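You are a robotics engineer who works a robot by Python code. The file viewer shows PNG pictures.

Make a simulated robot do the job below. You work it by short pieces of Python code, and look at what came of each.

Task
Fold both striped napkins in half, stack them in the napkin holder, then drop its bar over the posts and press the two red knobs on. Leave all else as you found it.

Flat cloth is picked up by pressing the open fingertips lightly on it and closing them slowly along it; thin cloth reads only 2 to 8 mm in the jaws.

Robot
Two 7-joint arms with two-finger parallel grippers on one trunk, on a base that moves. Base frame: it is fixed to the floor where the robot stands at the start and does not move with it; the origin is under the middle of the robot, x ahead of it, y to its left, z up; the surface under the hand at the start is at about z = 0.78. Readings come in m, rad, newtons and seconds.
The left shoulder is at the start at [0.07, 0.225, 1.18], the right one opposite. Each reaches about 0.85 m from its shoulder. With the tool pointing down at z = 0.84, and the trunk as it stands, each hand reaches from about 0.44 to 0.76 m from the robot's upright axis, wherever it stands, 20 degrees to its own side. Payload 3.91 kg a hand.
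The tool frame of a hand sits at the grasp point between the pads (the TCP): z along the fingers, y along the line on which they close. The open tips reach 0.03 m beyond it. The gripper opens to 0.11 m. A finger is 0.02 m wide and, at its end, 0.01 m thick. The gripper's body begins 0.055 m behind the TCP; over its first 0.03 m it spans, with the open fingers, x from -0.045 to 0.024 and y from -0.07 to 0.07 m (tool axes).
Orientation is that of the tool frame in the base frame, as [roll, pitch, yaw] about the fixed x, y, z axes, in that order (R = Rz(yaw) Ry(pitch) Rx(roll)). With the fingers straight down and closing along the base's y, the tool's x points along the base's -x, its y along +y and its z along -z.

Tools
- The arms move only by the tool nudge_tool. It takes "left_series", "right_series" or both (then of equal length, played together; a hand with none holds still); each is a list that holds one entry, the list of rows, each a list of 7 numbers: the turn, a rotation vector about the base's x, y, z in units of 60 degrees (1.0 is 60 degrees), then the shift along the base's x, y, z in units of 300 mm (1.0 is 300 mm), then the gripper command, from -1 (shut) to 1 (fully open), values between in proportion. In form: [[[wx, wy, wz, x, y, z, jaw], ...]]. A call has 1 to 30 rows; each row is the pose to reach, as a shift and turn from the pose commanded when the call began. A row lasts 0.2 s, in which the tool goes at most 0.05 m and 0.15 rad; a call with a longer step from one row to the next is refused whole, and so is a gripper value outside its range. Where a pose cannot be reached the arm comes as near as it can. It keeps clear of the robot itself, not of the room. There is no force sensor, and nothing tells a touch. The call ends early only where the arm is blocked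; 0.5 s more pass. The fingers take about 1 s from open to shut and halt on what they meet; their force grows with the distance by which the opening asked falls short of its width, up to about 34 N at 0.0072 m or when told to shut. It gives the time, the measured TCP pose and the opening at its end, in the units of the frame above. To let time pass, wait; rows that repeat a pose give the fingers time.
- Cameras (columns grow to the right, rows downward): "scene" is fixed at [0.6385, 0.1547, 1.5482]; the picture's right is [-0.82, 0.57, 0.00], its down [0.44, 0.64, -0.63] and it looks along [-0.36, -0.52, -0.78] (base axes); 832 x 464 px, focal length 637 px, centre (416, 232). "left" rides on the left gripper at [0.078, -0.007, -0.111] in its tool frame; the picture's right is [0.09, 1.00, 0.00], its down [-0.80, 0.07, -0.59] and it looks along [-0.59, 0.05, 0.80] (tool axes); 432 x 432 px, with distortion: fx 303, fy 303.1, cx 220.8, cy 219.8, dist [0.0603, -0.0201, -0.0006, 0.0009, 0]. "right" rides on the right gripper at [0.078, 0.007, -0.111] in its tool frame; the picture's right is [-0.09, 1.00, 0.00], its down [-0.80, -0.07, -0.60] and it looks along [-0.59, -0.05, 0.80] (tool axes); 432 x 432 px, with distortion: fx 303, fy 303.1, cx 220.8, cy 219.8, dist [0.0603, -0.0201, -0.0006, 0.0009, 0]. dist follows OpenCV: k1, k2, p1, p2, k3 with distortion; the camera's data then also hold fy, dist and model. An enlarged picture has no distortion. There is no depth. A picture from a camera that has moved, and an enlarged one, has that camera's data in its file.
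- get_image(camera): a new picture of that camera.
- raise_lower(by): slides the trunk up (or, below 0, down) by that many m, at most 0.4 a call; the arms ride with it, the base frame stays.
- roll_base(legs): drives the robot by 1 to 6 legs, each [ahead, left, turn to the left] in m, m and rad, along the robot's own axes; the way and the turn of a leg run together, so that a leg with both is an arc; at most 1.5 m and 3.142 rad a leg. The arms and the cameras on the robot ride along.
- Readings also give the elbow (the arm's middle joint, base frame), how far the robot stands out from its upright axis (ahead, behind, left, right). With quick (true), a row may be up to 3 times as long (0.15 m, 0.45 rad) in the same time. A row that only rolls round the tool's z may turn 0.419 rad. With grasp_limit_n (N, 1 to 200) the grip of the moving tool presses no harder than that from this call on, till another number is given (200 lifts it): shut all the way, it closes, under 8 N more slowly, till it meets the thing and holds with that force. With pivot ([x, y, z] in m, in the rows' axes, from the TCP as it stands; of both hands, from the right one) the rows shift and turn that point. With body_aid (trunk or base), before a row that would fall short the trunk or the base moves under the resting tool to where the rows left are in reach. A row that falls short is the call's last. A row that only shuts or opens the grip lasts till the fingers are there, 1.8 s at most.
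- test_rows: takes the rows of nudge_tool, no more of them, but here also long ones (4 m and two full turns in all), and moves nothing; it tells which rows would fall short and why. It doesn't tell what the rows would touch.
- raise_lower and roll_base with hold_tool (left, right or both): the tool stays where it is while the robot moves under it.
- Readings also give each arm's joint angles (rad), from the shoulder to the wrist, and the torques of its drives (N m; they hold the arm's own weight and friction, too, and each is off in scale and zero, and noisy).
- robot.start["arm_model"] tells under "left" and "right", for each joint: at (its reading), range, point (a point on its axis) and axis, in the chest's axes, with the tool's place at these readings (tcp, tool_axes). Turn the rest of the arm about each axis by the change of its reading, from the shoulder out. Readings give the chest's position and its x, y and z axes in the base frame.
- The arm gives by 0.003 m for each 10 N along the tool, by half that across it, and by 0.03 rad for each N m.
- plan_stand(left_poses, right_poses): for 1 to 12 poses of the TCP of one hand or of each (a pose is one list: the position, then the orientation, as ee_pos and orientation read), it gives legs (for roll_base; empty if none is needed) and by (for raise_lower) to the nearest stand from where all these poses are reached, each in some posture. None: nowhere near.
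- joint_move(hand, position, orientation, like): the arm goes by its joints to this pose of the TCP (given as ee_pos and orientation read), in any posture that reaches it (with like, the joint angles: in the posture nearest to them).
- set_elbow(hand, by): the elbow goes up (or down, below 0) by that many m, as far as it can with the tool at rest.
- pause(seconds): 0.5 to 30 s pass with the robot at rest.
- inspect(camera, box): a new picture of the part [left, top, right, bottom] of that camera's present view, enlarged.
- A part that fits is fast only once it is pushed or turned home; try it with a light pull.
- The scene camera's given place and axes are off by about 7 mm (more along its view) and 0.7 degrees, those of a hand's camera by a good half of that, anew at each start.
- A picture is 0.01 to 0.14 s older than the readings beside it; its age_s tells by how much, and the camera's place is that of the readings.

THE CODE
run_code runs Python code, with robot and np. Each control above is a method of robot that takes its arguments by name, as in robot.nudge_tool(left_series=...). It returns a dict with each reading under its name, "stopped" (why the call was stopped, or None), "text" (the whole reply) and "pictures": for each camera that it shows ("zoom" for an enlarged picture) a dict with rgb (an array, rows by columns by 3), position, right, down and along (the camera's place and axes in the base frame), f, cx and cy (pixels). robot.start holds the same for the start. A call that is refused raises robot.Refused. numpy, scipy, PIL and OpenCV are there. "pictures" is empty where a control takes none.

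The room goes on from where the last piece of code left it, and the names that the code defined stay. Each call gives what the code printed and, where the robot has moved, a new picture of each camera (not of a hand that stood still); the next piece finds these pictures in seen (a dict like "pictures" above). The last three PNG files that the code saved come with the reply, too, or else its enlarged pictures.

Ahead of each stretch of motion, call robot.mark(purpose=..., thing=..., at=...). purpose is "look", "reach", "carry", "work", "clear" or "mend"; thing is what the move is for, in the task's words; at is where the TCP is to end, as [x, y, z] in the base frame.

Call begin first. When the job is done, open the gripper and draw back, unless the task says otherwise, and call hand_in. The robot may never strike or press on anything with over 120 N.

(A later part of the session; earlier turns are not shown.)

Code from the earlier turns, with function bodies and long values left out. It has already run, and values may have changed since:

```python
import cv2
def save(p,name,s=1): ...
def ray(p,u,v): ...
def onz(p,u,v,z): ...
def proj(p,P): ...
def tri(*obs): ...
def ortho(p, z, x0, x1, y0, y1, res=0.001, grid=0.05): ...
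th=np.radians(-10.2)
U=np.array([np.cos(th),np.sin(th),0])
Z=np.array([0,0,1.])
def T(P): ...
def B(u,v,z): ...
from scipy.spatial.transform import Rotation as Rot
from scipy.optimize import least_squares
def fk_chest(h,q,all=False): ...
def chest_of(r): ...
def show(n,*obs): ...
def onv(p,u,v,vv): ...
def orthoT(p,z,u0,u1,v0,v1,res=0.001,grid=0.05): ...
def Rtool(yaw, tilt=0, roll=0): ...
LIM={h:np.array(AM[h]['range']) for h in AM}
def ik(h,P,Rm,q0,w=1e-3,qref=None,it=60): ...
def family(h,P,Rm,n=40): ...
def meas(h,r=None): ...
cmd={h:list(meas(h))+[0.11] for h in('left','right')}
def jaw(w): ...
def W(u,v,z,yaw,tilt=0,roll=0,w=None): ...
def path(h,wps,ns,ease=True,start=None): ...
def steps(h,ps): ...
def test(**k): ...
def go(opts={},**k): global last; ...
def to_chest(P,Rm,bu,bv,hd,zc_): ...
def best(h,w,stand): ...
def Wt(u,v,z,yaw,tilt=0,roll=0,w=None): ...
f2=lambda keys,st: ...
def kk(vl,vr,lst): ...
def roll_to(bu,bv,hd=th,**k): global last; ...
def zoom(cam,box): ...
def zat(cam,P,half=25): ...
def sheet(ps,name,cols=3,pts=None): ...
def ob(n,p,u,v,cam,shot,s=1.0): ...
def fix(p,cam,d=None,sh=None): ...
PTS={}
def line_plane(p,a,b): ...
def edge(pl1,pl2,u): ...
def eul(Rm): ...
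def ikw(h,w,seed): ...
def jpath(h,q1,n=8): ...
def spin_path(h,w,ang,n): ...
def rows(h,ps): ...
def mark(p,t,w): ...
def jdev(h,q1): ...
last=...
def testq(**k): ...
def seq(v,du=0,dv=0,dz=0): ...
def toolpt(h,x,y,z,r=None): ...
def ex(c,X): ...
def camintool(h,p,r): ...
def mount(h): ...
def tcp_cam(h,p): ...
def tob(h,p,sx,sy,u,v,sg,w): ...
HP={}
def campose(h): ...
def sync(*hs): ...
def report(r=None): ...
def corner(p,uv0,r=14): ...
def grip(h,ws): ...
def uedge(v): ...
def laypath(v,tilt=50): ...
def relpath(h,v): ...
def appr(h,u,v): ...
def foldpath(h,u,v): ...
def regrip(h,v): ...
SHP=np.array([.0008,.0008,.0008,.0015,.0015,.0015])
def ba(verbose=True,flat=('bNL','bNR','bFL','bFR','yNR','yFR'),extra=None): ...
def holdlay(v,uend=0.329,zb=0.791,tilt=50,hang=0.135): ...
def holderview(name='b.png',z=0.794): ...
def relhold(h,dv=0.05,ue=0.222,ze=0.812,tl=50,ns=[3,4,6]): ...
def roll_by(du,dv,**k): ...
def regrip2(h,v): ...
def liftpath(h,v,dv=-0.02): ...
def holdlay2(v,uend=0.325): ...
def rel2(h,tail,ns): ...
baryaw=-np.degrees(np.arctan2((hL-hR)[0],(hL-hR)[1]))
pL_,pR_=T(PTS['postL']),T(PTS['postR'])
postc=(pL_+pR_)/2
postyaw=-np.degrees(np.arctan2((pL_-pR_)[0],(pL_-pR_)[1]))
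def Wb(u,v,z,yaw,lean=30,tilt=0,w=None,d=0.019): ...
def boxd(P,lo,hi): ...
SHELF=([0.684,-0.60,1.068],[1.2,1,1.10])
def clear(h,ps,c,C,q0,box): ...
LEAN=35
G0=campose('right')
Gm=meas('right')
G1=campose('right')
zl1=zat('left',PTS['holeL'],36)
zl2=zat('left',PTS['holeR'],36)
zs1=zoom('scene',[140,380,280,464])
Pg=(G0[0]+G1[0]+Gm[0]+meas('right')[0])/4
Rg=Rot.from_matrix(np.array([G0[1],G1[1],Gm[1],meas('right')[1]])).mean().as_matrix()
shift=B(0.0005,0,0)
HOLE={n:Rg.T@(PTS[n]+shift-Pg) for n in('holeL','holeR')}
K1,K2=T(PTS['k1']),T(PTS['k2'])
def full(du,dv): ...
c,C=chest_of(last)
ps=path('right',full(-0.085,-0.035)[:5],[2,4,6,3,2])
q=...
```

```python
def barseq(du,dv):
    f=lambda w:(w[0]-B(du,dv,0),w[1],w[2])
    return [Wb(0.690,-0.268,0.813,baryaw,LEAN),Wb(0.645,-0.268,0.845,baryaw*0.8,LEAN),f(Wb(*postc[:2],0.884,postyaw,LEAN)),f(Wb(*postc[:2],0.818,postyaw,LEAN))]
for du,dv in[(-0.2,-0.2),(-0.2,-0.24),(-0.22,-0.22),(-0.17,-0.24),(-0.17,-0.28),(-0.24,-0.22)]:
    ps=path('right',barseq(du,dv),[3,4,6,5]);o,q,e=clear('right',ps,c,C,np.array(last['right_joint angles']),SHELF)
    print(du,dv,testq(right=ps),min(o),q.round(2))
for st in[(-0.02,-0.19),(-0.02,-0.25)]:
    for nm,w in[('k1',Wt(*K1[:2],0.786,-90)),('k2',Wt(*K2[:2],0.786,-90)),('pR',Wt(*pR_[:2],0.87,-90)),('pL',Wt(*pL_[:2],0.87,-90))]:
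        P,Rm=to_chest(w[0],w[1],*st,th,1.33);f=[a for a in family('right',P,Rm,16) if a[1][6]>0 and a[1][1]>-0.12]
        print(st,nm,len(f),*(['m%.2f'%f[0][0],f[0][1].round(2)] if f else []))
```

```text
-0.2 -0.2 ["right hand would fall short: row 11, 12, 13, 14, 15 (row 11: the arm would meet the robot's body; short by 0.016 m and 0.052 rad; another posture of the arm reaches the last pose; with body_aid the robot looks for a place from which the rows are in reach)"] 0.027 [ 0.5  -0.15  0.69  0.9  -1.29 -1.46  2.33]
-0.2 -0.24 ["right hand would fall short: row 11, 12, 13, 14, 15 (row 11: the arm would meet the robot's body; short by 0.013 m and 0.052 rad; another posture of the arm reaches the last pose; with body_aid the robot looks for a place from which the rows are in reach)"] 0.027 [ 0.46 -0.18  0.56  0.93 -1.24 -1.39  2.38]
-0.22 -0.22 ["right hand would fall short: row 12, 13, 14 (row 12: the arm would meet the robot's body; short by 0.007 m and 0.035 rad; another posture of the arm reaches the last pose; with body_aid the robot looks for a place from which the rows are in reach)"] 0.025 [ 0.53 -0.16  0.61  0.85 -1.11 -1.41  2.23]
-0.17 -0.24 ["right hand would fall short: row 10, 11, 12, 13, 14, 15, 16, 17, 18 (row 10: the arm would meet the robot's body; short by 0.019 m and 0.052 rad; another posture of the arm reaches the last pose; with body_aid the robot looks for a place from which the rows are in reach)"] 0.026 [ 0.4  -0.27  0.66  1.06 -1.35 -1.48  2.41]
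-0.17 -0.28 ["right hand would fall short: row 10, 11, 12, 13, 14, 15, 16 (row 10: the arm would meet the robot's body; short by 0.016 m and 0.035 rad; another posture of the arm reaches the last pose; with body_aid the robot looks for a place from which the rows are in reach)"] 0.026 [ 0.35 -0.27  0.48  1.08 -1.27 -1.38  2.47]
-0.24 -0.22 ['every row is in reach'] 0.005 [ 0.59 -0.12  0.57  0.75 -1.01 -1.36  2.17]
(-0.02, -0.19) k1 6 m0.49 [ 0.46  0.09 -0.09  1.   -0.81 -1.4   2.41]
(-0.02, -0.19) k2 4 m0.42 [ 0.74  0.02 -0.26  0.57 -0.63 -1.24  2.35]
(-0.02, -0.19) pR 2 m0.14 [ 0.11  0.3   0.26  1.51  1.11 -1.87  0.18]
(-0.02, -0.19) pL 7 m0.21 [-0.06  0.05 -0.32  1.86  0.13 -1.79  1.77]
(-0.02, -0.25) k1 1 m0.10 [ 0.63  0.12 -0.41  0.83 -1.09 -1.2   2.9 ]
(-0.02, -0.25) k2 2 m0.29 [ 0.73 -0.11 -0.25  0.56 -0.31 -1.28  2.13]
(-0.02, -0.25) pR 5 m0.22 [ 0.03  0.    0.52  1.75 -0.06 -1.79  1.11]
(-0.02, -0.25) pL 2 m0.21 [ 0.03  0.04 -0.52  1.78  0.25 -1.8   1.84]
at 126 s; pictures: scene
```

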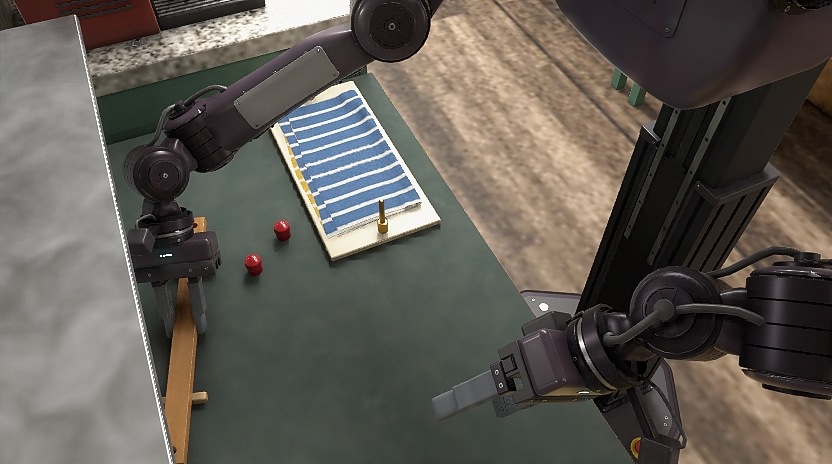

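```python
def selfmotion(h,P,Rm,q,step=0.08,n=40):
    out=[]
    for sgn in(1,-1):
        qq=q.copy();prev=None;lst=[]
        for i in range(n):
            p,r,pts,ax=fk_chest(h,qq,True);J=np.vstack([np.cross(ax,p-pts).T,0.3*ax.T]);nv=np.linalg.svd(J)[2][-1]
            if prev is None: nv=nv*np.sign(nv[2])*sgn
            elif nv@prev<0: nv=-nv
            prev=nv;q2=qq+step*nv
            if (q2<LIM[h][:,0]).any() or (q2>LIM[h][:,1]).any():break
            qq,e,pts=ik(h,P,Rm,q2,it=5);lst.append((qq.copy(),pts[3]))
        out=lst[::-1]+out if sgn==-1 else out+lst
    return out
for st in[(-0.02,-0.20),(-0.04,-0.28)]:
    w=Wb(*postc[:2],0.884,postyaw,LEAN);P,Rm=to_chest(w[0],w[1],*st,th,1.328)
    f=[a for a in family('right',P,Rm,30)]
    print(st)
    for a in sorted(f,key=lambda a:a[1][1]): print('  ',round(a[0],2),a[1].round(2),a[2].round(2))
```

```text
(-0.02, -0.2)
   0.0 [ 1.52 -0.    2.29  1.47  1.47 -0.03 -1.48] [ 0.37 -0.24 -0.03]
   0.06 [ 1.57  0.04  2.36  1.49  1.4   0.03 -1.51] [ 0.37 -0.25 -0.01]
   0.05 [ 1.71  1.15 -2.51  1.66 -0.44  0.53 -2.56] [ 0.2  -0.49  0.01]
   0.14 [ 0.8   1.24 -1.29  1.59 -0.95  0.36 -2.86] [ 0.15 -0.5  -0.07]
(-0.04, -0.28)
   0.0 [ 0.18 -0.4   0.59  1.71  0.25 -1.97  0.83] [ 0.13 -0.12 -0.27]
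   0.01 [ 0.18 -0.39  0.58  1.71  0.28 -1.97  0.81] [ 0.13 -0.12 -0.27]
   0.01 [ 0.18 -0.39  0.58  1.71  0.29 -1.97  0.81] [ 0.13 -0.12 -0.27]
   0.01 [ 0.18 -0.39  0.57  1.71  0.3  -1.97  0.8 ] [ 0.13 -0.12 -0.27]
   0.02 [ 0.17 -0.38  0.57  1.71  0.31 -1.97  0.8 ] [ 0.13 -0.12 -0.27]
   0.02 [ 0.17 -0.38  0.56  1.71  0.32 -1.98  0.79] [ 0.13 -0.12 -0.27]
   0.0 [ 0.14 -0.28  0.42  1.68  0.63 -2.01  0.6 ] [ 0.13 -0.15 -0.28]
   0.0 [ 0.14 -0.28  0.42  1.68  0.64 -2.01  0.6 ] [ 0.13 -0.15 -0.28]
   0.02 [ 1.53 -0.24  2.29  1.53  1.44 -0.16 -1.34] [ 0.36 -0.17 -0.02]
   0.07 [ 1.68  0.96 -2.49  1.71 -0.32  0.42 -2.35] [ 0.25 -0.46  0.01]
   0.19 [ 0.57  1.02 -0.91  1.61 -1.11  0.12 -2.82] [ 0.17 -0.47 -0.13]
   0.31 [ 0.92  1.11 -1.41  1.65 -0.89  0.25 -2.69] [ 0.19 -0.48 -0.09]
   0.4 [ 1.18  1.11 -1.77  1.67 -0.73  0.31 -2.6 ] [ 0.2  -0.48 -0.06]
at 126 s; pictures: none, as the robot has not moved
```

```python
for ul,du,dv in[(0.635,-0.245,-0.21),(0.64,-0.255,-0.21),(0.64,-0.265,-0.21),(0.63,-0.255,-0.19)]:
    f=lambda w:(w[0]-B(du,dv,0),w[1],w[2])
    p1=path('right',[Wb(0.690,-0.268,0.813,baryaw,LEAN),Wb(0.660,-0.268,0.842,baryaw,LEAN),Wb(ul,-0.268,0.880,baryaw,LEAN)],[3,3,4])
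    o,q,e=clear('right',p1,c,C,np.array(last['right_joint angles']),SHELF)
    p2=path('right',[f(Wb(*postc[:2],0.876,postyaw,LEAN)),f(Wb(*postc[:2],0.818,postyaw,LEAN)),f(Wb(*postc[:2],0.87,postyaw,25))],[5,4,3],start=p1[-1])
    print(ul,du,dv,testq(right=p1+p2),o)
```

```text
0.635 -0.245 -0.21 ['every row is in reach'] [np.float64(0.044), np.float64(0.039), np.float64(0.034), np.float64(0.029), np.float64(0.026), np.float64(0.025), np.float64(0.025), np.float64(0.026), np.float64(0.029), np.float64(0.03)]
0.64 -0.255 -0.21 ['every row is in reach'] [np.float64(0.044), np.float64(0.039), np.float64(0.034), np.float64(0.029), np.float64(0.026), np.float64(0.025), np.float64(0.024), np.float64(0.024), np.float64(0.025), np.float64(0.026)]
0.64 -0.265 -0.21 ['every row is in reach'] [np.float64(0.044), np.float64(0.039), np.float64(0.034), np.float64(0.029), np.float64(0.026), np.float64(0.025), np.float64(0.024), np.float64(0.024), np.float64(0.025), np.float64(0.026)]
0.63 -0.255 -0.19 ['every row is in reach'] [np.float64(0.044), np.float64(0.039), np.float64(0.034), np.float64(0.029), np.float64(0.026), np.float64(0.025), np.float64(0.026), np.float64(0.029), np.float64(0.033), np.float64(0.035)]
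at 126 s; pictures: scene
```

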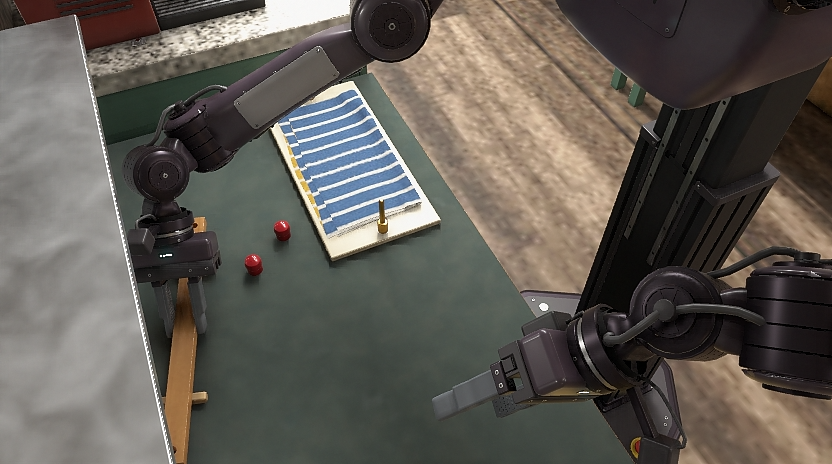

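```python
p1=path('right',[Wb(0.690,-0.268,0.813,baryaw,LEAN),Wb(0.660,-0.268,0.842,baryaw,LEAN),Wb(0.635,-0.268,0.882,baryaw,LEAN)],[4,3,5])
print(testq(right=p1));mark('carry','bar of the napkin holder',Wb(*postc[:2],0.818,postyaw,LEAN))
go(right=p1)
P,Rm=campose('right');hp=[P+Rm@HOLE[n] for n in('holeL','holeR')];print(T(hp[0]),T(hp[1]))
zl1=zat('left',hp[0],36);zl2=zat('left',hp[1],36);zs1=zat('scene',hp[0],39)
sheet([fix(zl1,'left'),fix(zl2,'left'),fix(HP['right'],'right')],'a.png',3,hp);sheet([fix(zs1,'scene')],'b.png',1,hp)
```

```text
['every row is in reach']
t 129.6 stopped None chest [ 0.0654 -0.1563  1.327 ]
left TCP [0.4352 0.0697 0.9973] tip [0.4545 0.0615 0.9759] err mm [-0.5  1.4  0.9] rot err [-0.001 -0.002  0.002] open 0.0796 
   q [0.981, 1.644, -1.813, 2.449, -0.003, -0.532, -0.009] elbow [0.13 0.37 1.32] tau [4.35, 5.31, 4.82, 5.28, 1.07, 0.28, 0.03]
right TCP [ 0.6307 -0.2803  0.8963] tip [ 0.6356 -0.264   0.8717] err mm [-1.1 -1.9 -1.2] rot err [-0.004  0.005 -0.002] open 0.0274 
   q [0.517, -0.225, 0.614, 1.094, -1.318, -1.426, 2.719] elbow [ 0.29 -0.33  1.08] tau [15.24, -1.65, -2.81, 7.35, -0.36, 0.53, 0.13]
[ 0.6839 -0.1048  0.8872] [ 0.5844 -0.4328  0.8879]
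at 130 s; pictures: scene, right, a.png, b.png
```

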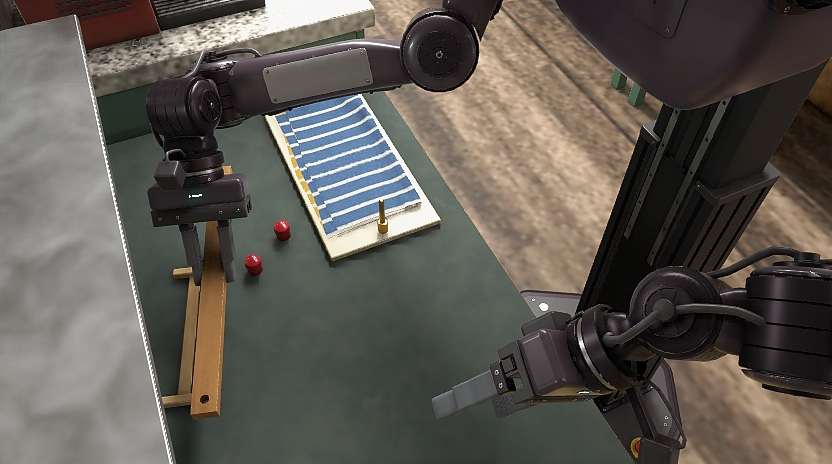

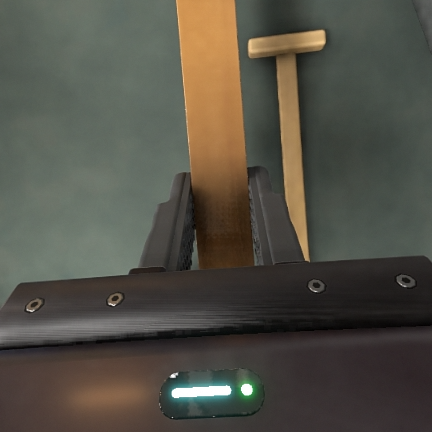

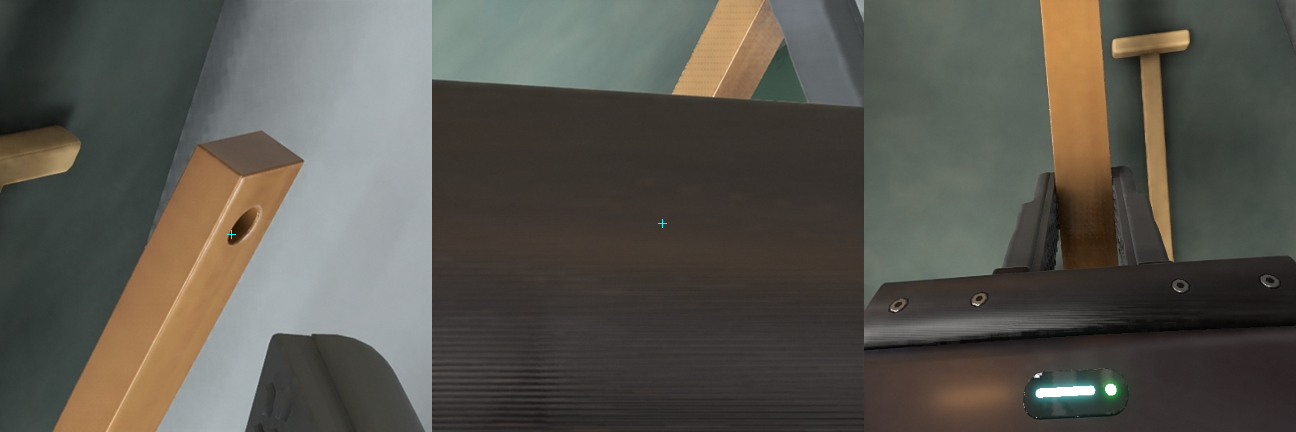

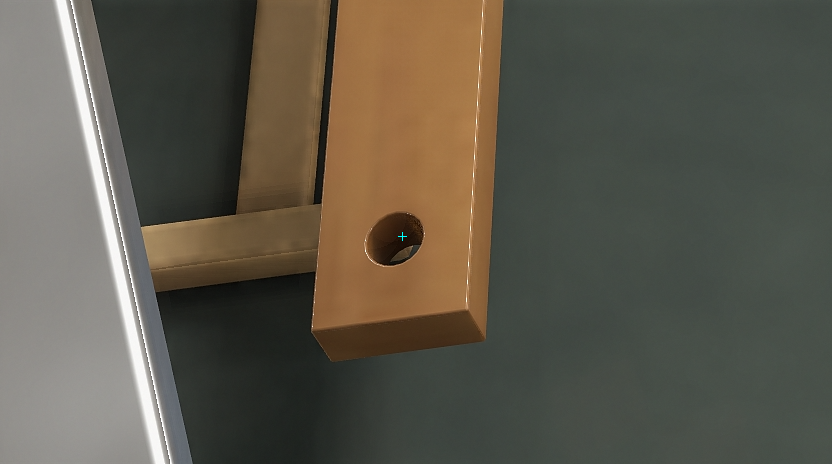

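```python
rel_before=[cmd['right'][0].copy(),cmd['right'][1].copy()];act_before=campose('right')
roll_by(-0.255,-0.212)
```

```text
leg [-0.254  -0.2132  0.    ]
t 133.0 stopped None chest [-0.1841 -0.3705  1.3273]
left TCP [ 0.1822 -0.1418  0.9958] tip [ 0.2016 -0.1499  0.9745] err mm [0. 0. 0.] rot err [0. 0. 0.] open 0.0796 
   q [0.979, 1.644, -1.815, 2.45, -0.002, -0.532, -0.01] elbow [-0.12  0.15  1.32] tau [4.91, 4.26, 5.29, 5.05, 0.88, 0.32, 0.02]
right TCP [ 0.3814 -0.4906  0.8977] tip [ 0.3862 -0.4741  0.8731] err mm [0. 0. 0.] rot err [0. 0. 0.] open 0.0274 
   q [0.518, -0.169, 0.541, 1.066, -1.381, -1.353, 2.826] elbow [ 0.04 -0.55  1.08] tau [15.49, -0.27, -2.4, 7.02, -0.2, 0.75, 0.04]
at 133 s; pictures: scene, right, left
```

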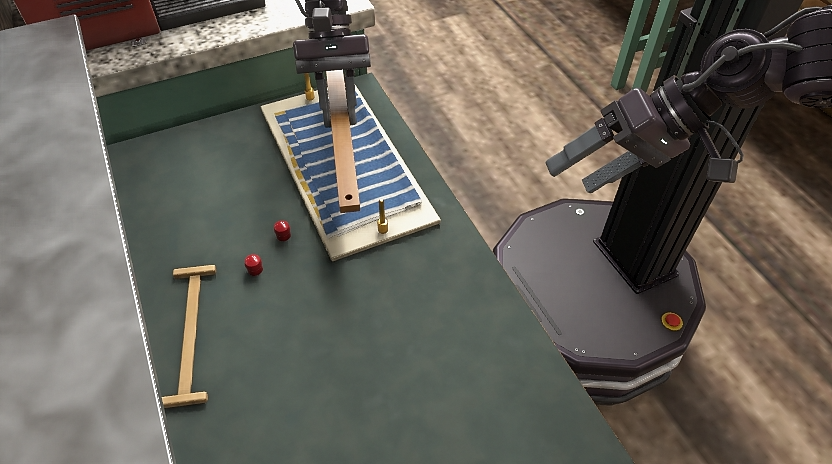

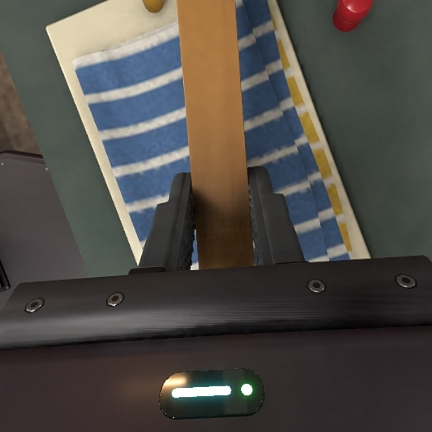

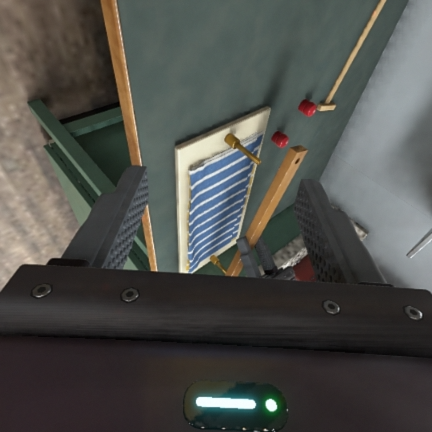

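```python
def avgpose(h):
    a=campose(h);b=meas(h);return (a[0]+b[0])/2,Rot.from_matrix(np.array([a[1],b[1]])).mean().as_matrix()
sync();print(T(cmd['right'][0]),T(meas('right')[0]))
NB=Rg.T@Z
def frame(a,n):
    a=a/np.linalg.norm(a);n=n-a*(a@n);n/=np.linalg.norm(n);return np.stack([np.cross(a,n),a,n],1)
def barpose(ztop,off=np.zeros(3),dyaw=0,dpitch=0):
    Ft=frame(HOLE['holeL']-HOLE['holeR'],NB);a=PTS['postL']-PTS['postR'];a[2]=0
    Fw=Rot.from_euler('z',dyaw).as_matrix()@Rot.from_rotvec(dpitch*U).as_matrix()@frame(a,Z);Rm=Fw@Ft.T
    c_=(PTS['postL']+PTS['postR'])/2;c_[2]=ztop
    return (c_+off-Rm@(HOLE['holeL']+HOLE['holeR'])/2,Rm,0.0)
hov=barpose(0.8775)
p2=path('right',[hov],[8]);print(steps('right',p2),testq(right=p2+path('right',[barpose(0.824)],[4],start=p2[-1])))
```

```text
[ 0.3814 -0.4906  0.8977] [ 0.3829 -0.4896  0.8976]
(np.float64(0.0027), 0.052) ['every row is in reach']
at 133 s; pictures: scene
```

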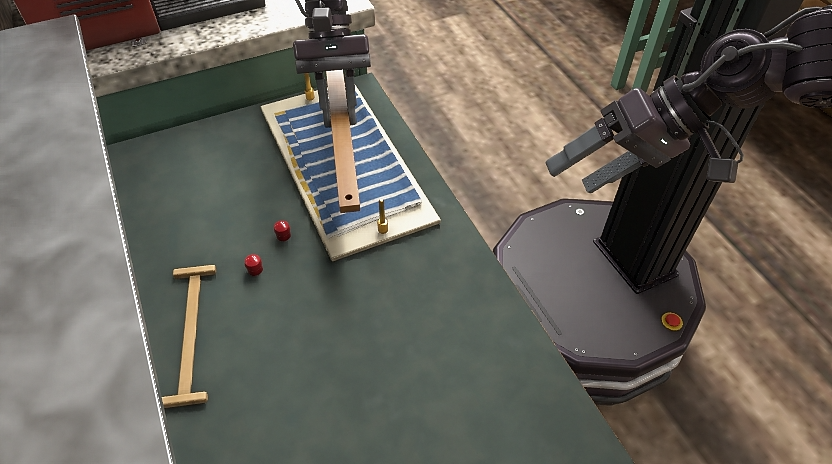

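```python
ZL8={'postL':zoom('left',[215,120,287,192]),'postR':zoom('left',[190,230,262,302]),'k':zoom('left',[262,88,334,160])}
sheet([fix(p,'left') for p in ZL8.values()],'c.png',3,list(PTS.values()))
mark('carry','bar of the napkin holder',barpose(0.8245))
go(right=p2)
P,Rm=avgpose('right');hp=[P+Rm@HOLE[n] for n in('holeL','holeR')];print(T(hp[0]),T(hp[1]))
ZL9={'postL':zoom('left',[225,125,297,197]),'postR':zoom('left',[190,230,262,302])};zs9=zoom('scene',[320,150,440,228])
sheet([fix(p,'left') for p in ZL9.values()],'a.png',2,hp+[PTS['postL'],PTS['postR']]);sheet([fix(zs9,'scene')],'b.png',1,hp+[PTS['postL']])
```

```text
t 135.0 stopped None chest [-0.1837 -0.37    1.3271]
left TCP [ 0.1824 -0.1416  0.9959] tip [ 0.2018 -0.1497  0.9745] err mm [0.2 0.2 0.1] rot err [-0. -0. -0.] open 0.0796 
   q [0.979, 1.646, -1.815, 2.45, -0.002, -0.532, -0.012] elbow [-0.12  0.15  1.32] tau [4.6, 4.89, 4.74, 5.39, 0.9, 0.13, -0.03]
right TCP [ 0.3892 -0.4984  0.8858] tip [ 0.3894 -0.4813  0.8612] err mm [ 3.1 -0.1 -0.5] rot err [-0.001 -0.    -0.   ] open 0.0274 
   q [0.663, -0.161, 0.71, 0.819, -1.269, -1.546, 2.395] elbow [ 0.08 -0.56  1.1 ] tau [15.56, -0.93, -2.34, 6.37, -0.54, 0.62, 0.09]
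[ 0.3907 -0.315   0.8763] [ 0.3873 -0.6577  0.8769]
at 135 s; pictures: scene, right, c.png, a.png, b.png
```

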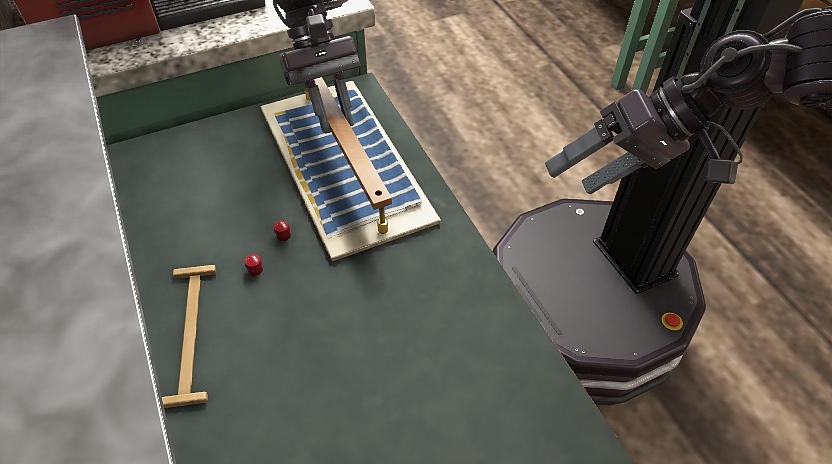

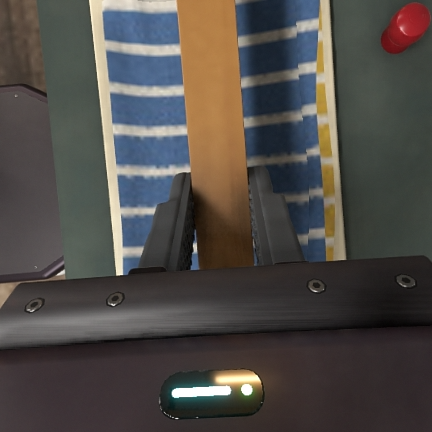

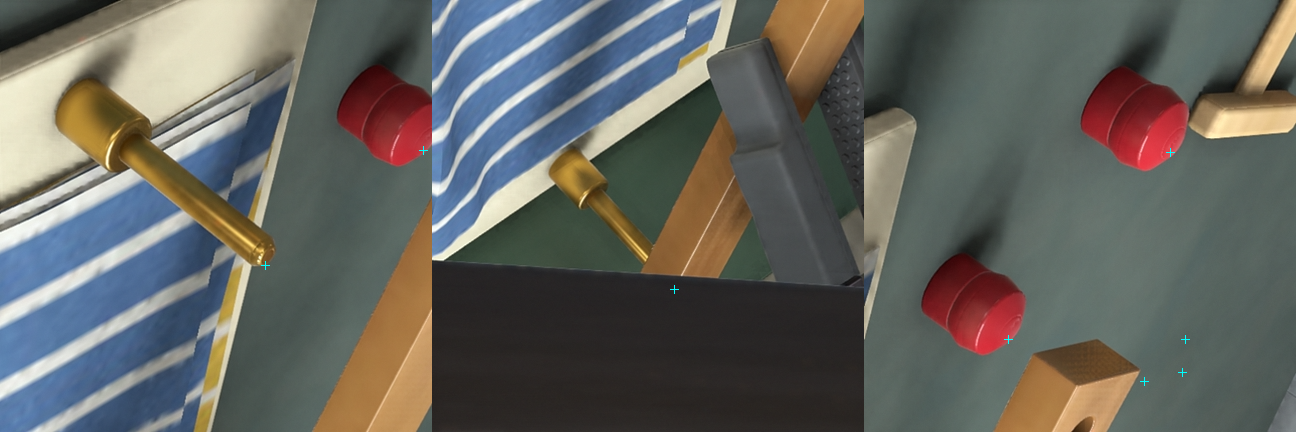

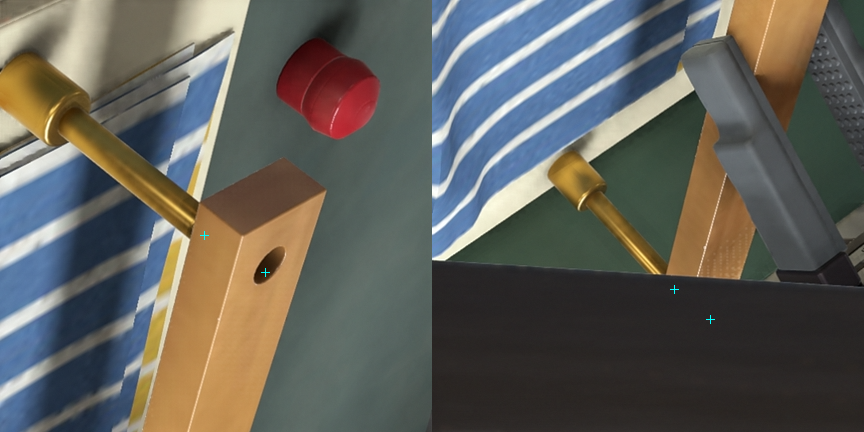

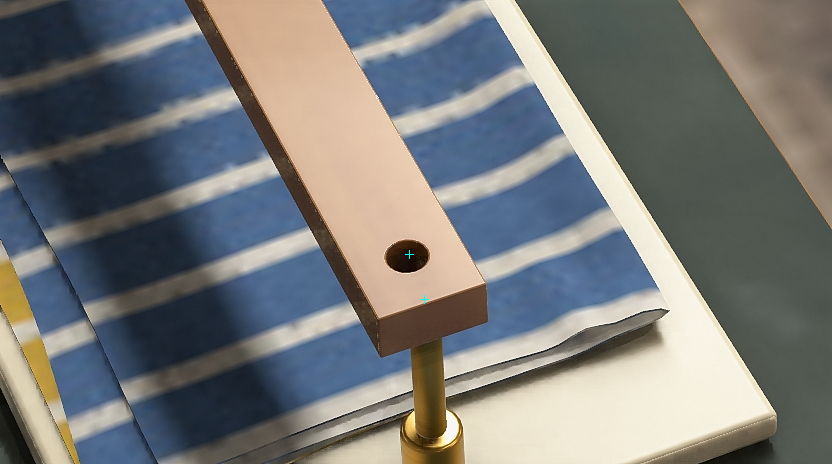

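```python
def shotfit(obs,cam):
    def res(d): return np.r_[np.concatenate([(proj(fix(p,cam,sh=d),P)-[u,v])/s for p,P,u,v,s in obs]),d/SHP]
    return least_squares(res,np.zeros(6),x_scale=1e-3).x
d8=shotfit([(ZL8['postL'],PTS['postL'],267,252,1.5),(ZL8['k'],PTS['k2'],1176-864,141,4),(ZL8['k'],PTS['k1'],1015-864,326,4)],'left');print(d8)
# the post's base in the new left picture tells how much that camera moved meanwhile
def basept(p,u,v): return onz(p,u,v,0.8115)
print('collar before/after',T(basept(fix(ZL8['postL'],'left',sh=d8),128,145)),T(basept(fix(ZL9['postL'],'left',sh=d8),68,119)))
X,e=tri((fix(zs9,'scene'),407.5,256.5),(fix(ZL9['postL'],'left',sh=d8),269,265));print('holeL',T(X),e,'minus post',T(X-PTS['postL']))
zsb=zoom('scene',[270,60,420,230]);pb=fix(zsb,'scene')
def orthoZ(p,z,u0,u1,v0,v1,res): return orthoT(p,z,u0,u1,v0,v1,res,grid=0)
im=orthoZ(pb,X[2],0.355,0.42,-0.69,-0.29,0.00025)
g=cv2.GaussianBlur(im.astype(np.float32),(0,0),1.0)
for n in('postL','postR'):
    u,v,_=T(PTS[n]);cv2.drawMarker(im,(int((-0.29-v)/0.00025),int((0.42-u)/0.00025)),(0,255,255),cv2.MARKER_CROSS,15,1)
for s in(-1,1):
    a,b=T(PTS['postL']),T(PTS['postR']);cv2.line(im,(int((-0.29-a[1])/0.00025),int((0.42-a[0]-s*0.01375)/0.00025)),(int((-0.29-b[1])/0.00025),int((0.42-b[0]-s*0.01375)/0.00025)),(0,255,0),1)
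save(im,'a.png');save(zsb,'b.png',1.5)
```

```text
[-0.0002  0.0015  0.0004 -0.0026 -0.0009  0.    ]
collar before/after [ 0.3866 -0.3144  0.8115] [ 0.3871 -0.3157  0.8115]
holeL [ 0.391  -0.3154  0.8763] [0.0009, 0.0009] minus post [ 0.0034 -0.0007  0.0171]
at 135 s; pictures: a.png, b.png
```

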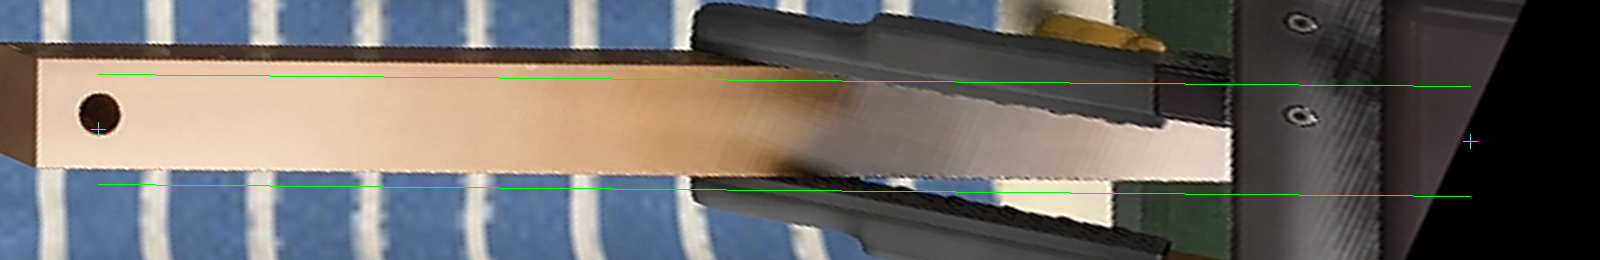

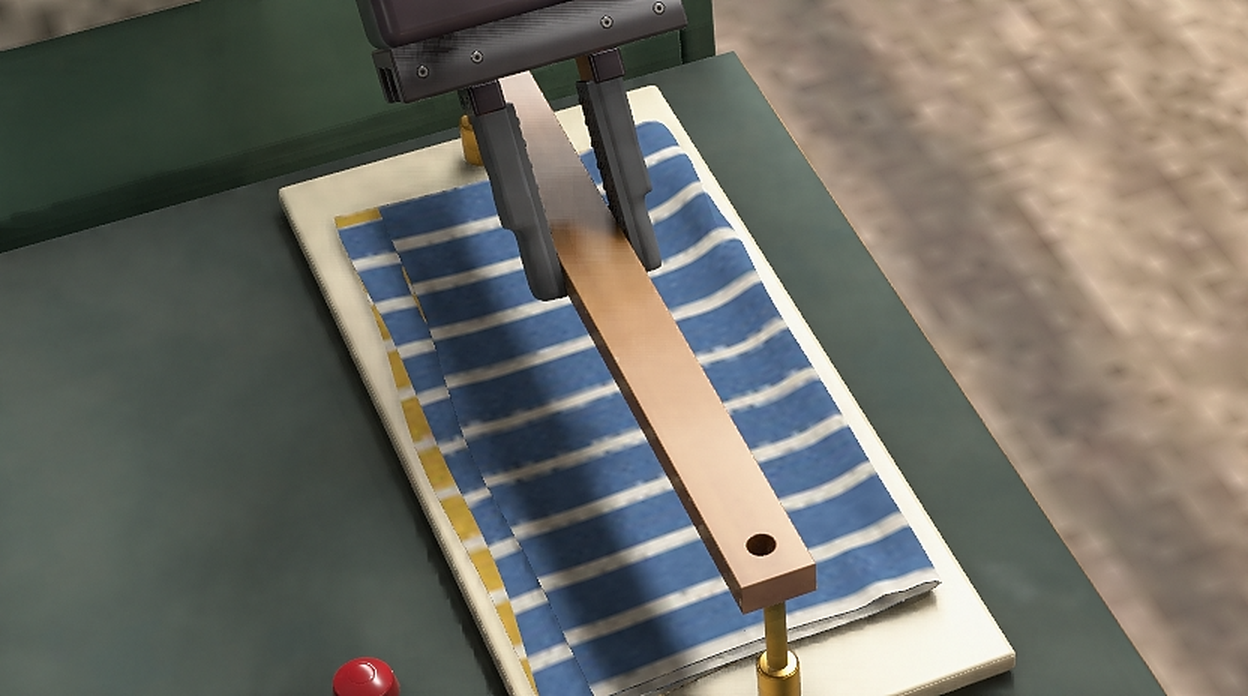

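```python
def rel(h,du=0,dv=0,dz=0,dyaw=0,w=None,piv=None,base=None):
    p,Rm,w0=base or cmd[h];Rz=Rot.from_euler('z',dyaw).as_matrix()
    if piv is not None: p=piv+Rz@(p-piv)
    return (p+B(du,dv,dz),Rz@Rm,w0 if w is None else w)
go(right=path('right',[rel('right',-0.0035,0.0004,-0.002,0.0018)],[3]))
def barcheck(z=None):
    P,Rm=avgpose('right');hp=[P+Rm@HOLE[n] for n in('holeL','holeR')];print('by readings',T(hp[0]-PTS['postL']),T(hp[1]-PTS['postR']))
    z=z or hp[0][2]
    zsb=zoom('scene',[270,60,420,230]);im=orthoZ(fix(zsb,'scene'),z,0.355,0.42,-0.69,-0.29,0.00025)
    for n in('postL','postR'):
        u,v,_=T(PTS[n]);cv2.drawMarker(im,(int((-0.29-v)/0.00025),int((0.42-u)/0.00025)),(0,255,255),cv2.MARKER_CROSS,15,1)
    for s in(-1,1):
        a,b=T(PTS['postL']),T(PTS['postR']);cv2.line(im,(int((-0.29-a[1])/0.00025),int((0.42-a[0]-s*0.01375)/0.00025)),(int((-0.29-b[1])/0.00025),int((0.42-b[0]-s*0.01375)/0.00025)),(0,255,0),1)
    save(im,'a.png')
    a=zoom('left',[225,125,297,197]);b=zoom('left',[190,230,262,302]);sheet([fix(a,'left',sh=d8),fix(b,'left',sh=d8)],'b.png',2,[np.r_[PTS['postL'][:2],z]])
barcheck(0.8743)
```

```text
t 136.0 stopped None chest [-0.1838 -0.3701  1.3271]
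left TCP [ 0.1824 -0.1416  0.996 ] tip [ 0.2019 -0.1497  0.9746] err mm [0.2 0.1 0.1] rot err [-0. -0. -0.] open 0.0796 
   q [0.979, 1.646, -1.815, 2.45, -0.002, -0.532, -0.012] elbow [-0.12  0.15  1.32] tau [4.34, 4.7, 4.5, 5.16, 1.01, 0.23, 0.0]
right TCP [ 0.3836 -0.497   0.8835] tip [ 0.3838 -0.4799  0.8589] err mm [ 1.1  0.9 -0.8] rot err [ 0.     0.    -0.003] open 0.0274 
   q [0.648, -0.171, 0.717, 0.838, -1.285, -1.55, 2.402] elbow [ 0.07 -0.56  1.1 ] tau [16.31, -0.58, -2.75, 6.36, -0.46, 0.47, 0.08]
by readings [-0.0021  0.0013  0.0159] [-0.0028  0.0015  0.0153]
at 136 s; pictures: scene, right, a.png, b.png
```

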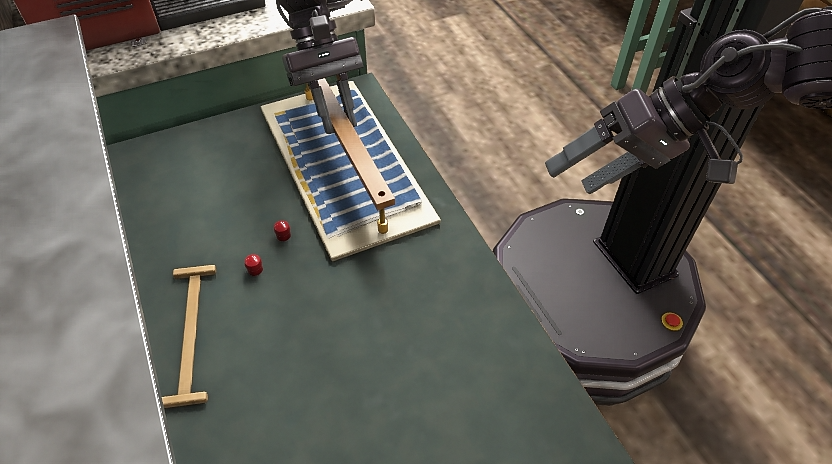

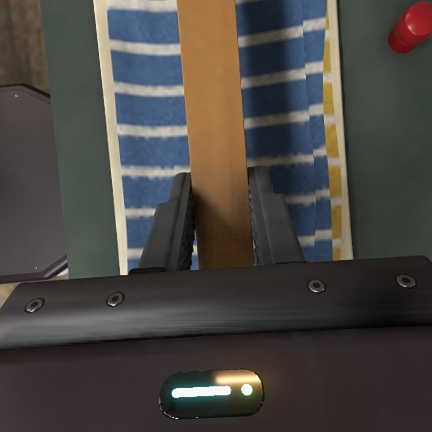

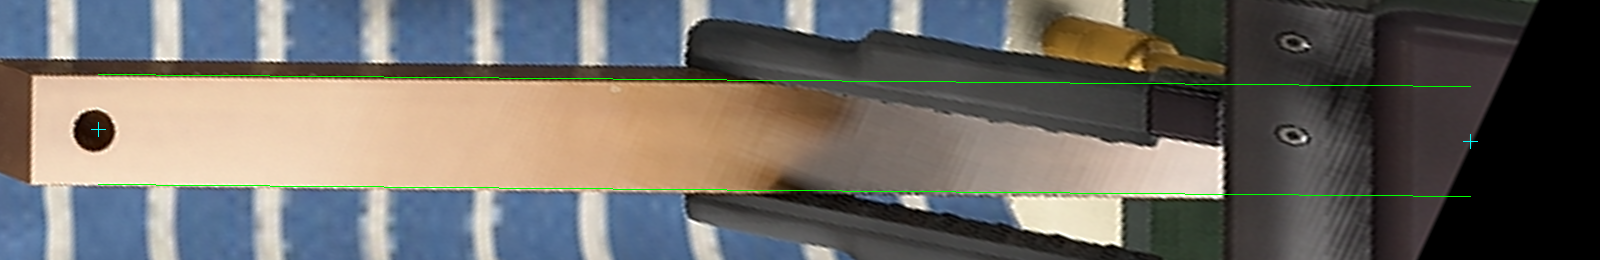

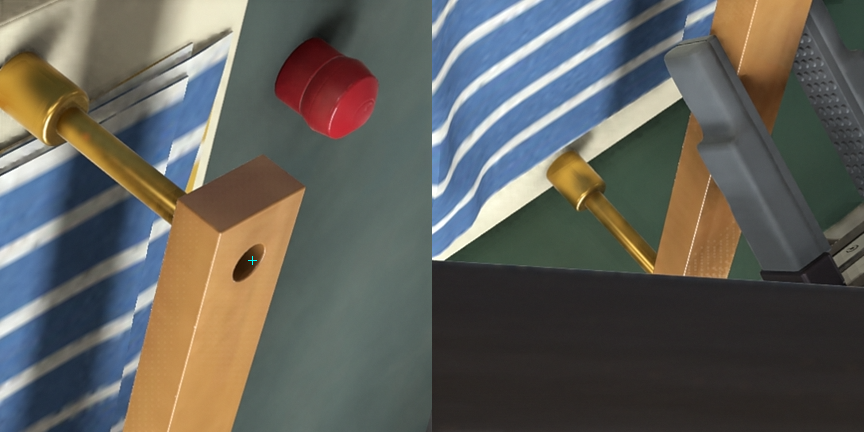

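```python
go(right=path('right',[rel('right',0.0005,-0.0004,-0.012,0.0008)],[6]))
barcheck(0.8623)
```

```text
t 137.5 stopped None chest [-0.1839 -0.3702  1.3276]
left TCP [ 0.1825 -0.1416  0.9959] tip [ 0.202  -0.1497  0.9745] err mm [0.3 0.1 0. ] rot err [-0. -0.  0.] open 0.0796 
   q [0.979, 1.646, -1.815, 2.452, 0.0, -0.532, -0.012] elbow [-0.12  0.15  1.32] tau [4.47, 4.71, 4.76, 4.99, 1.03, 0.21, 0.0]
right TCP [ 0.3838 -0.4988  0.8711] tip [ 0.3839 -0.4817  0.8464] err mm [ 0.7 -0.5 -1.2] rot err [-0.002 -0.002 -0.001] open 0.0274 
   q [0.634, -0.143, 0.665, 0.81, -1.229, -1.491, 2.358] elbow [ 0.07 -0.56  1.1 ] tau [14.64, -0.25, -1.93, 6.2, -0.5, 0.32, 0.19]
by readings [-0.0025 -0.0002  0.0036] [-0.0021 -0.      0.004 ]
at 138 s; pictures: scene, right, a.png, b.png
```

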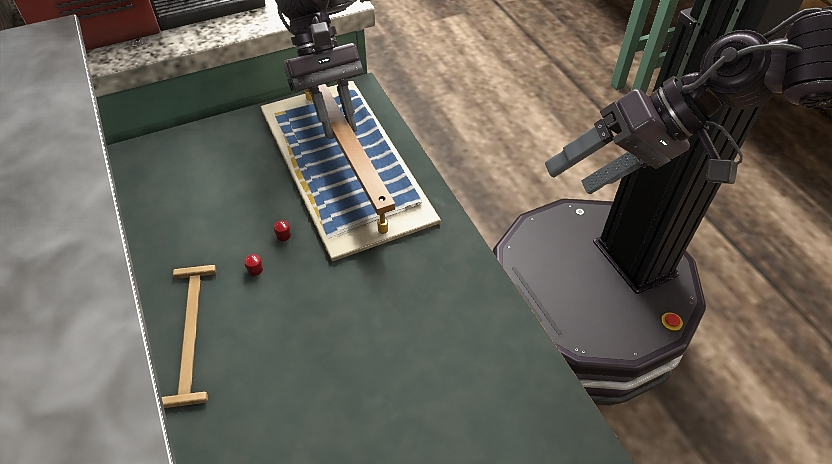

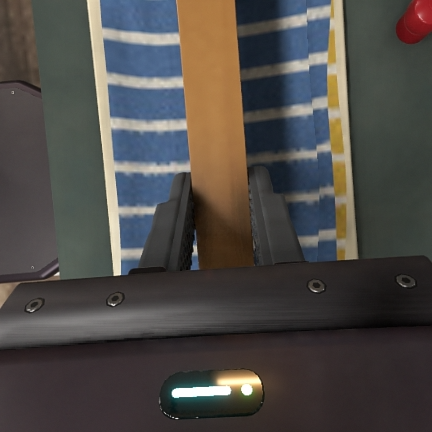

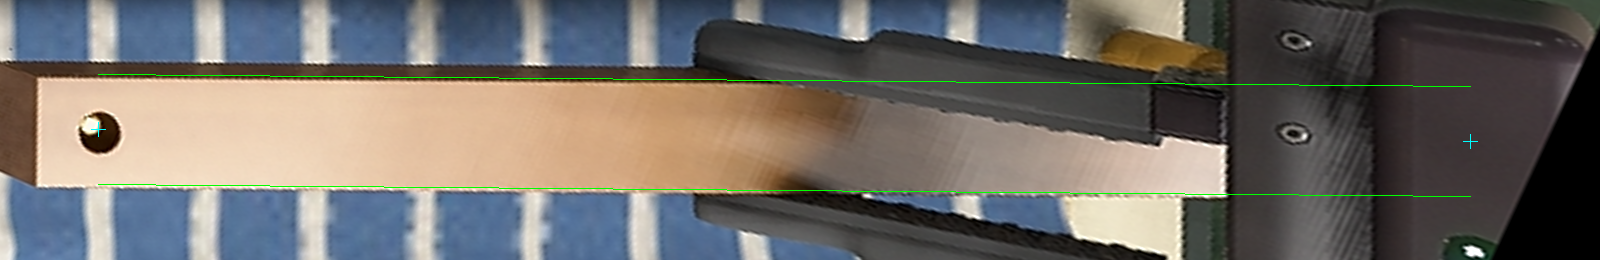

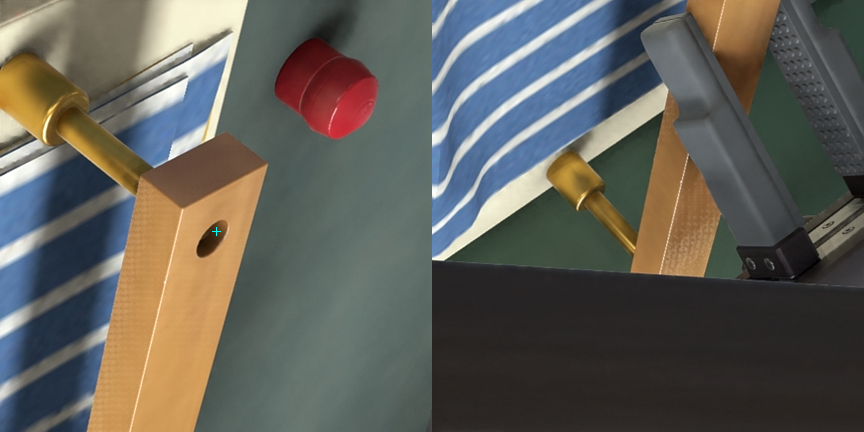

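```python
go(right=path('right',[rel('right',0.0009,0.0002,-0.037)],[8]))
a=zoom('left',[205,105,277,177]);b=zoom('left',[185,220,257,292]);sheet([a,b],'b.png',2);save(zoom('scene',[240,60,460,270]),'a.png',1.5)
P,Rm=avgpose('right');print([T(P+Rm@HOLE[n]) for n in HOLE])
```

```text
t 139.7 stopped None chest [-0.1843 -0.3703  1.3276]
left TCP [ 0.1823 -0.1417  0.996 ] tip [ 0.2018 -0.1498  0.9746] err mm [0.1 0.1 0.2] rot err [-0. -0. -0.] open 0.0796 
   q [0.979, 1.646, -1.815, 2.45, -0.002, -0.532, -0.012] elbow [-0.12  0.15  1.32] tau [4.25, 4.74, 5.19, 4.98, 1.02, 0.21, -0.03]
right TCP [ 0.385  -0.4991  0.8347] tip [ 0.385  -0.482   0.8101] err mm [ 1.  -1.  -0.5] rot err [-0.001  0.001  0.006] open 0.0274 
   q [0.616, -0.073, 0.538, 0.695, -1.051, -1.332, 2.217] elbow [ 0.07 -0.58  1.09] tau [15.96, 0.08, -1.47, 6.64, -0.77, 0.38, 0.05]
[array([ 0.3861, -0.3148,  0.8256]), array([ 0.3852, -0.6576,  0.826 ])]
at 140 s; pictures: scene, right, b.png, a.png
```

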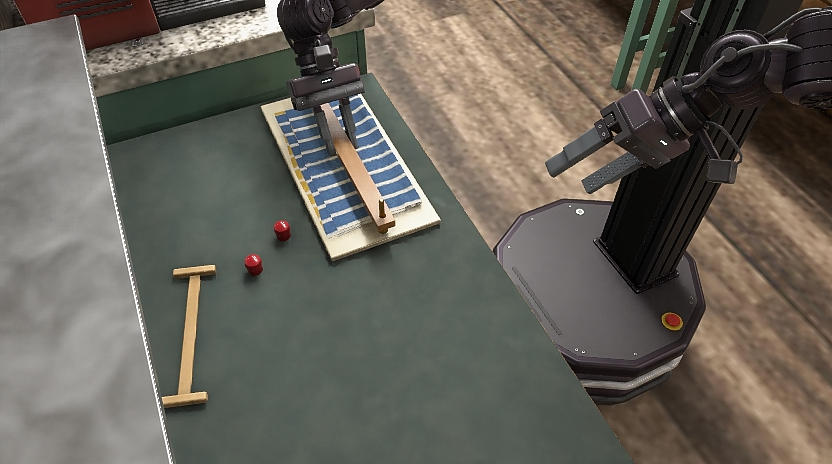

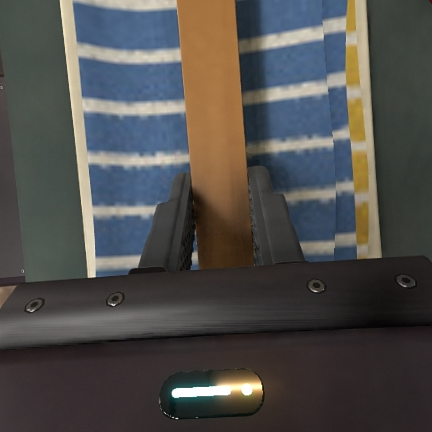

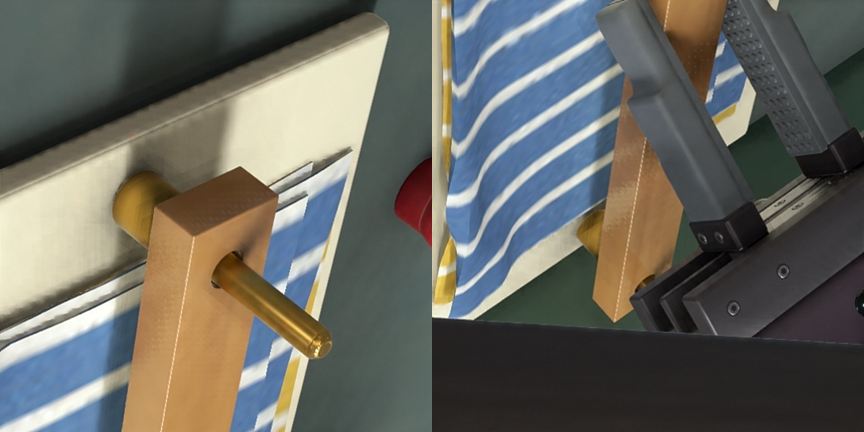

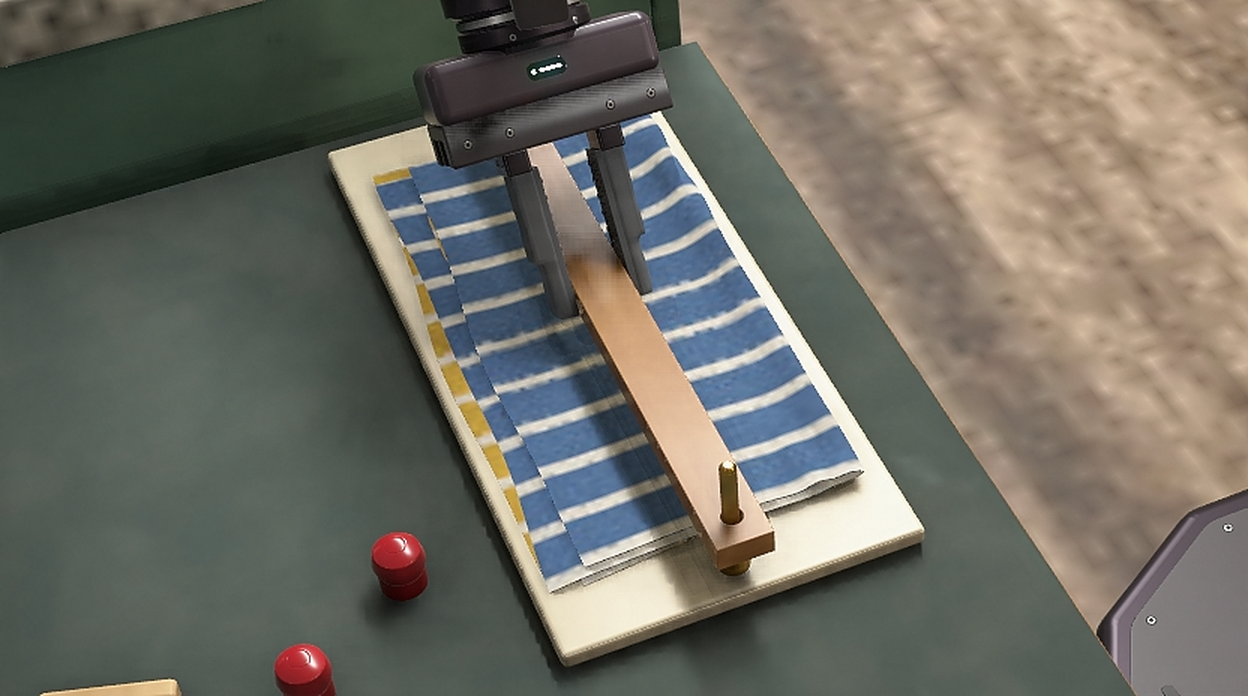

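```python
tp=T(cmd['right'][0]+0.03*cmd['right'][1][:,2])
relb=path('right',[rel('right',0,0,0.002,w=0.042),Wt(tp[0],tp[1]-0.004,0.845,-90,0,26),Wt(tp[0]+0.005,tp[1]-0.02,0.88,-90,0,0,w=0.045)],[2,4,7])
print(steps('right',relb),testq(right=relb))
def knobseq(du,dv):
    f=lambda w:(w[0]-B(du,dv,0),w[1],0.04)
    return [f(w) for w in[Wt(*K2[:2],0.84,-90),Wt(*K2[:2],0.789,-90),Wt(0.56,-0.33,0.85,-90),Wt(0.47,-0.32,0.88,-90),Wt(*pL_[:2],0.878,-90),Wt(*pL_[:2],0.84,-90),Wt(*pL_[:2],0.885,-90),Wt(0.46,-0.35,0.88,-90),
      Wt(*K1[:2],0.84,-90),Wt(*K1[:2],0.789,-90),Wt(0.51,-0.40,0.85,-90),Wt(0.45,-0.53,0.88,-90),Wt(*pR_[:2],0.878,-90),Wt(*pR_[:2],0.84,-90),Wt(*pR_[:2],0.90,-90),Wt(0.40,-0.6,0.97,-90,15)]]
for du,dv in[(0.165,0.18),(0.165,0.14),(0.15,0.18),(0.15,0.22),(0.16,0.10)]:
    print(du,dv,testq(right=relb[1::2]+[relb[-1]]+knobseq(du,dv)))
```

```text
(np.float64(0.011), 0.087) ['every row is in reach']
0.165 0.18 ['every row is in reach']
0.165 0.14 ['every row is in reach']
0.15 0.18 ['every row is in reach']
0.15 0.22 ['every row is in reach']
0.16 0.1 ['every row is in reach']
at 140 s; pictures: scene
```

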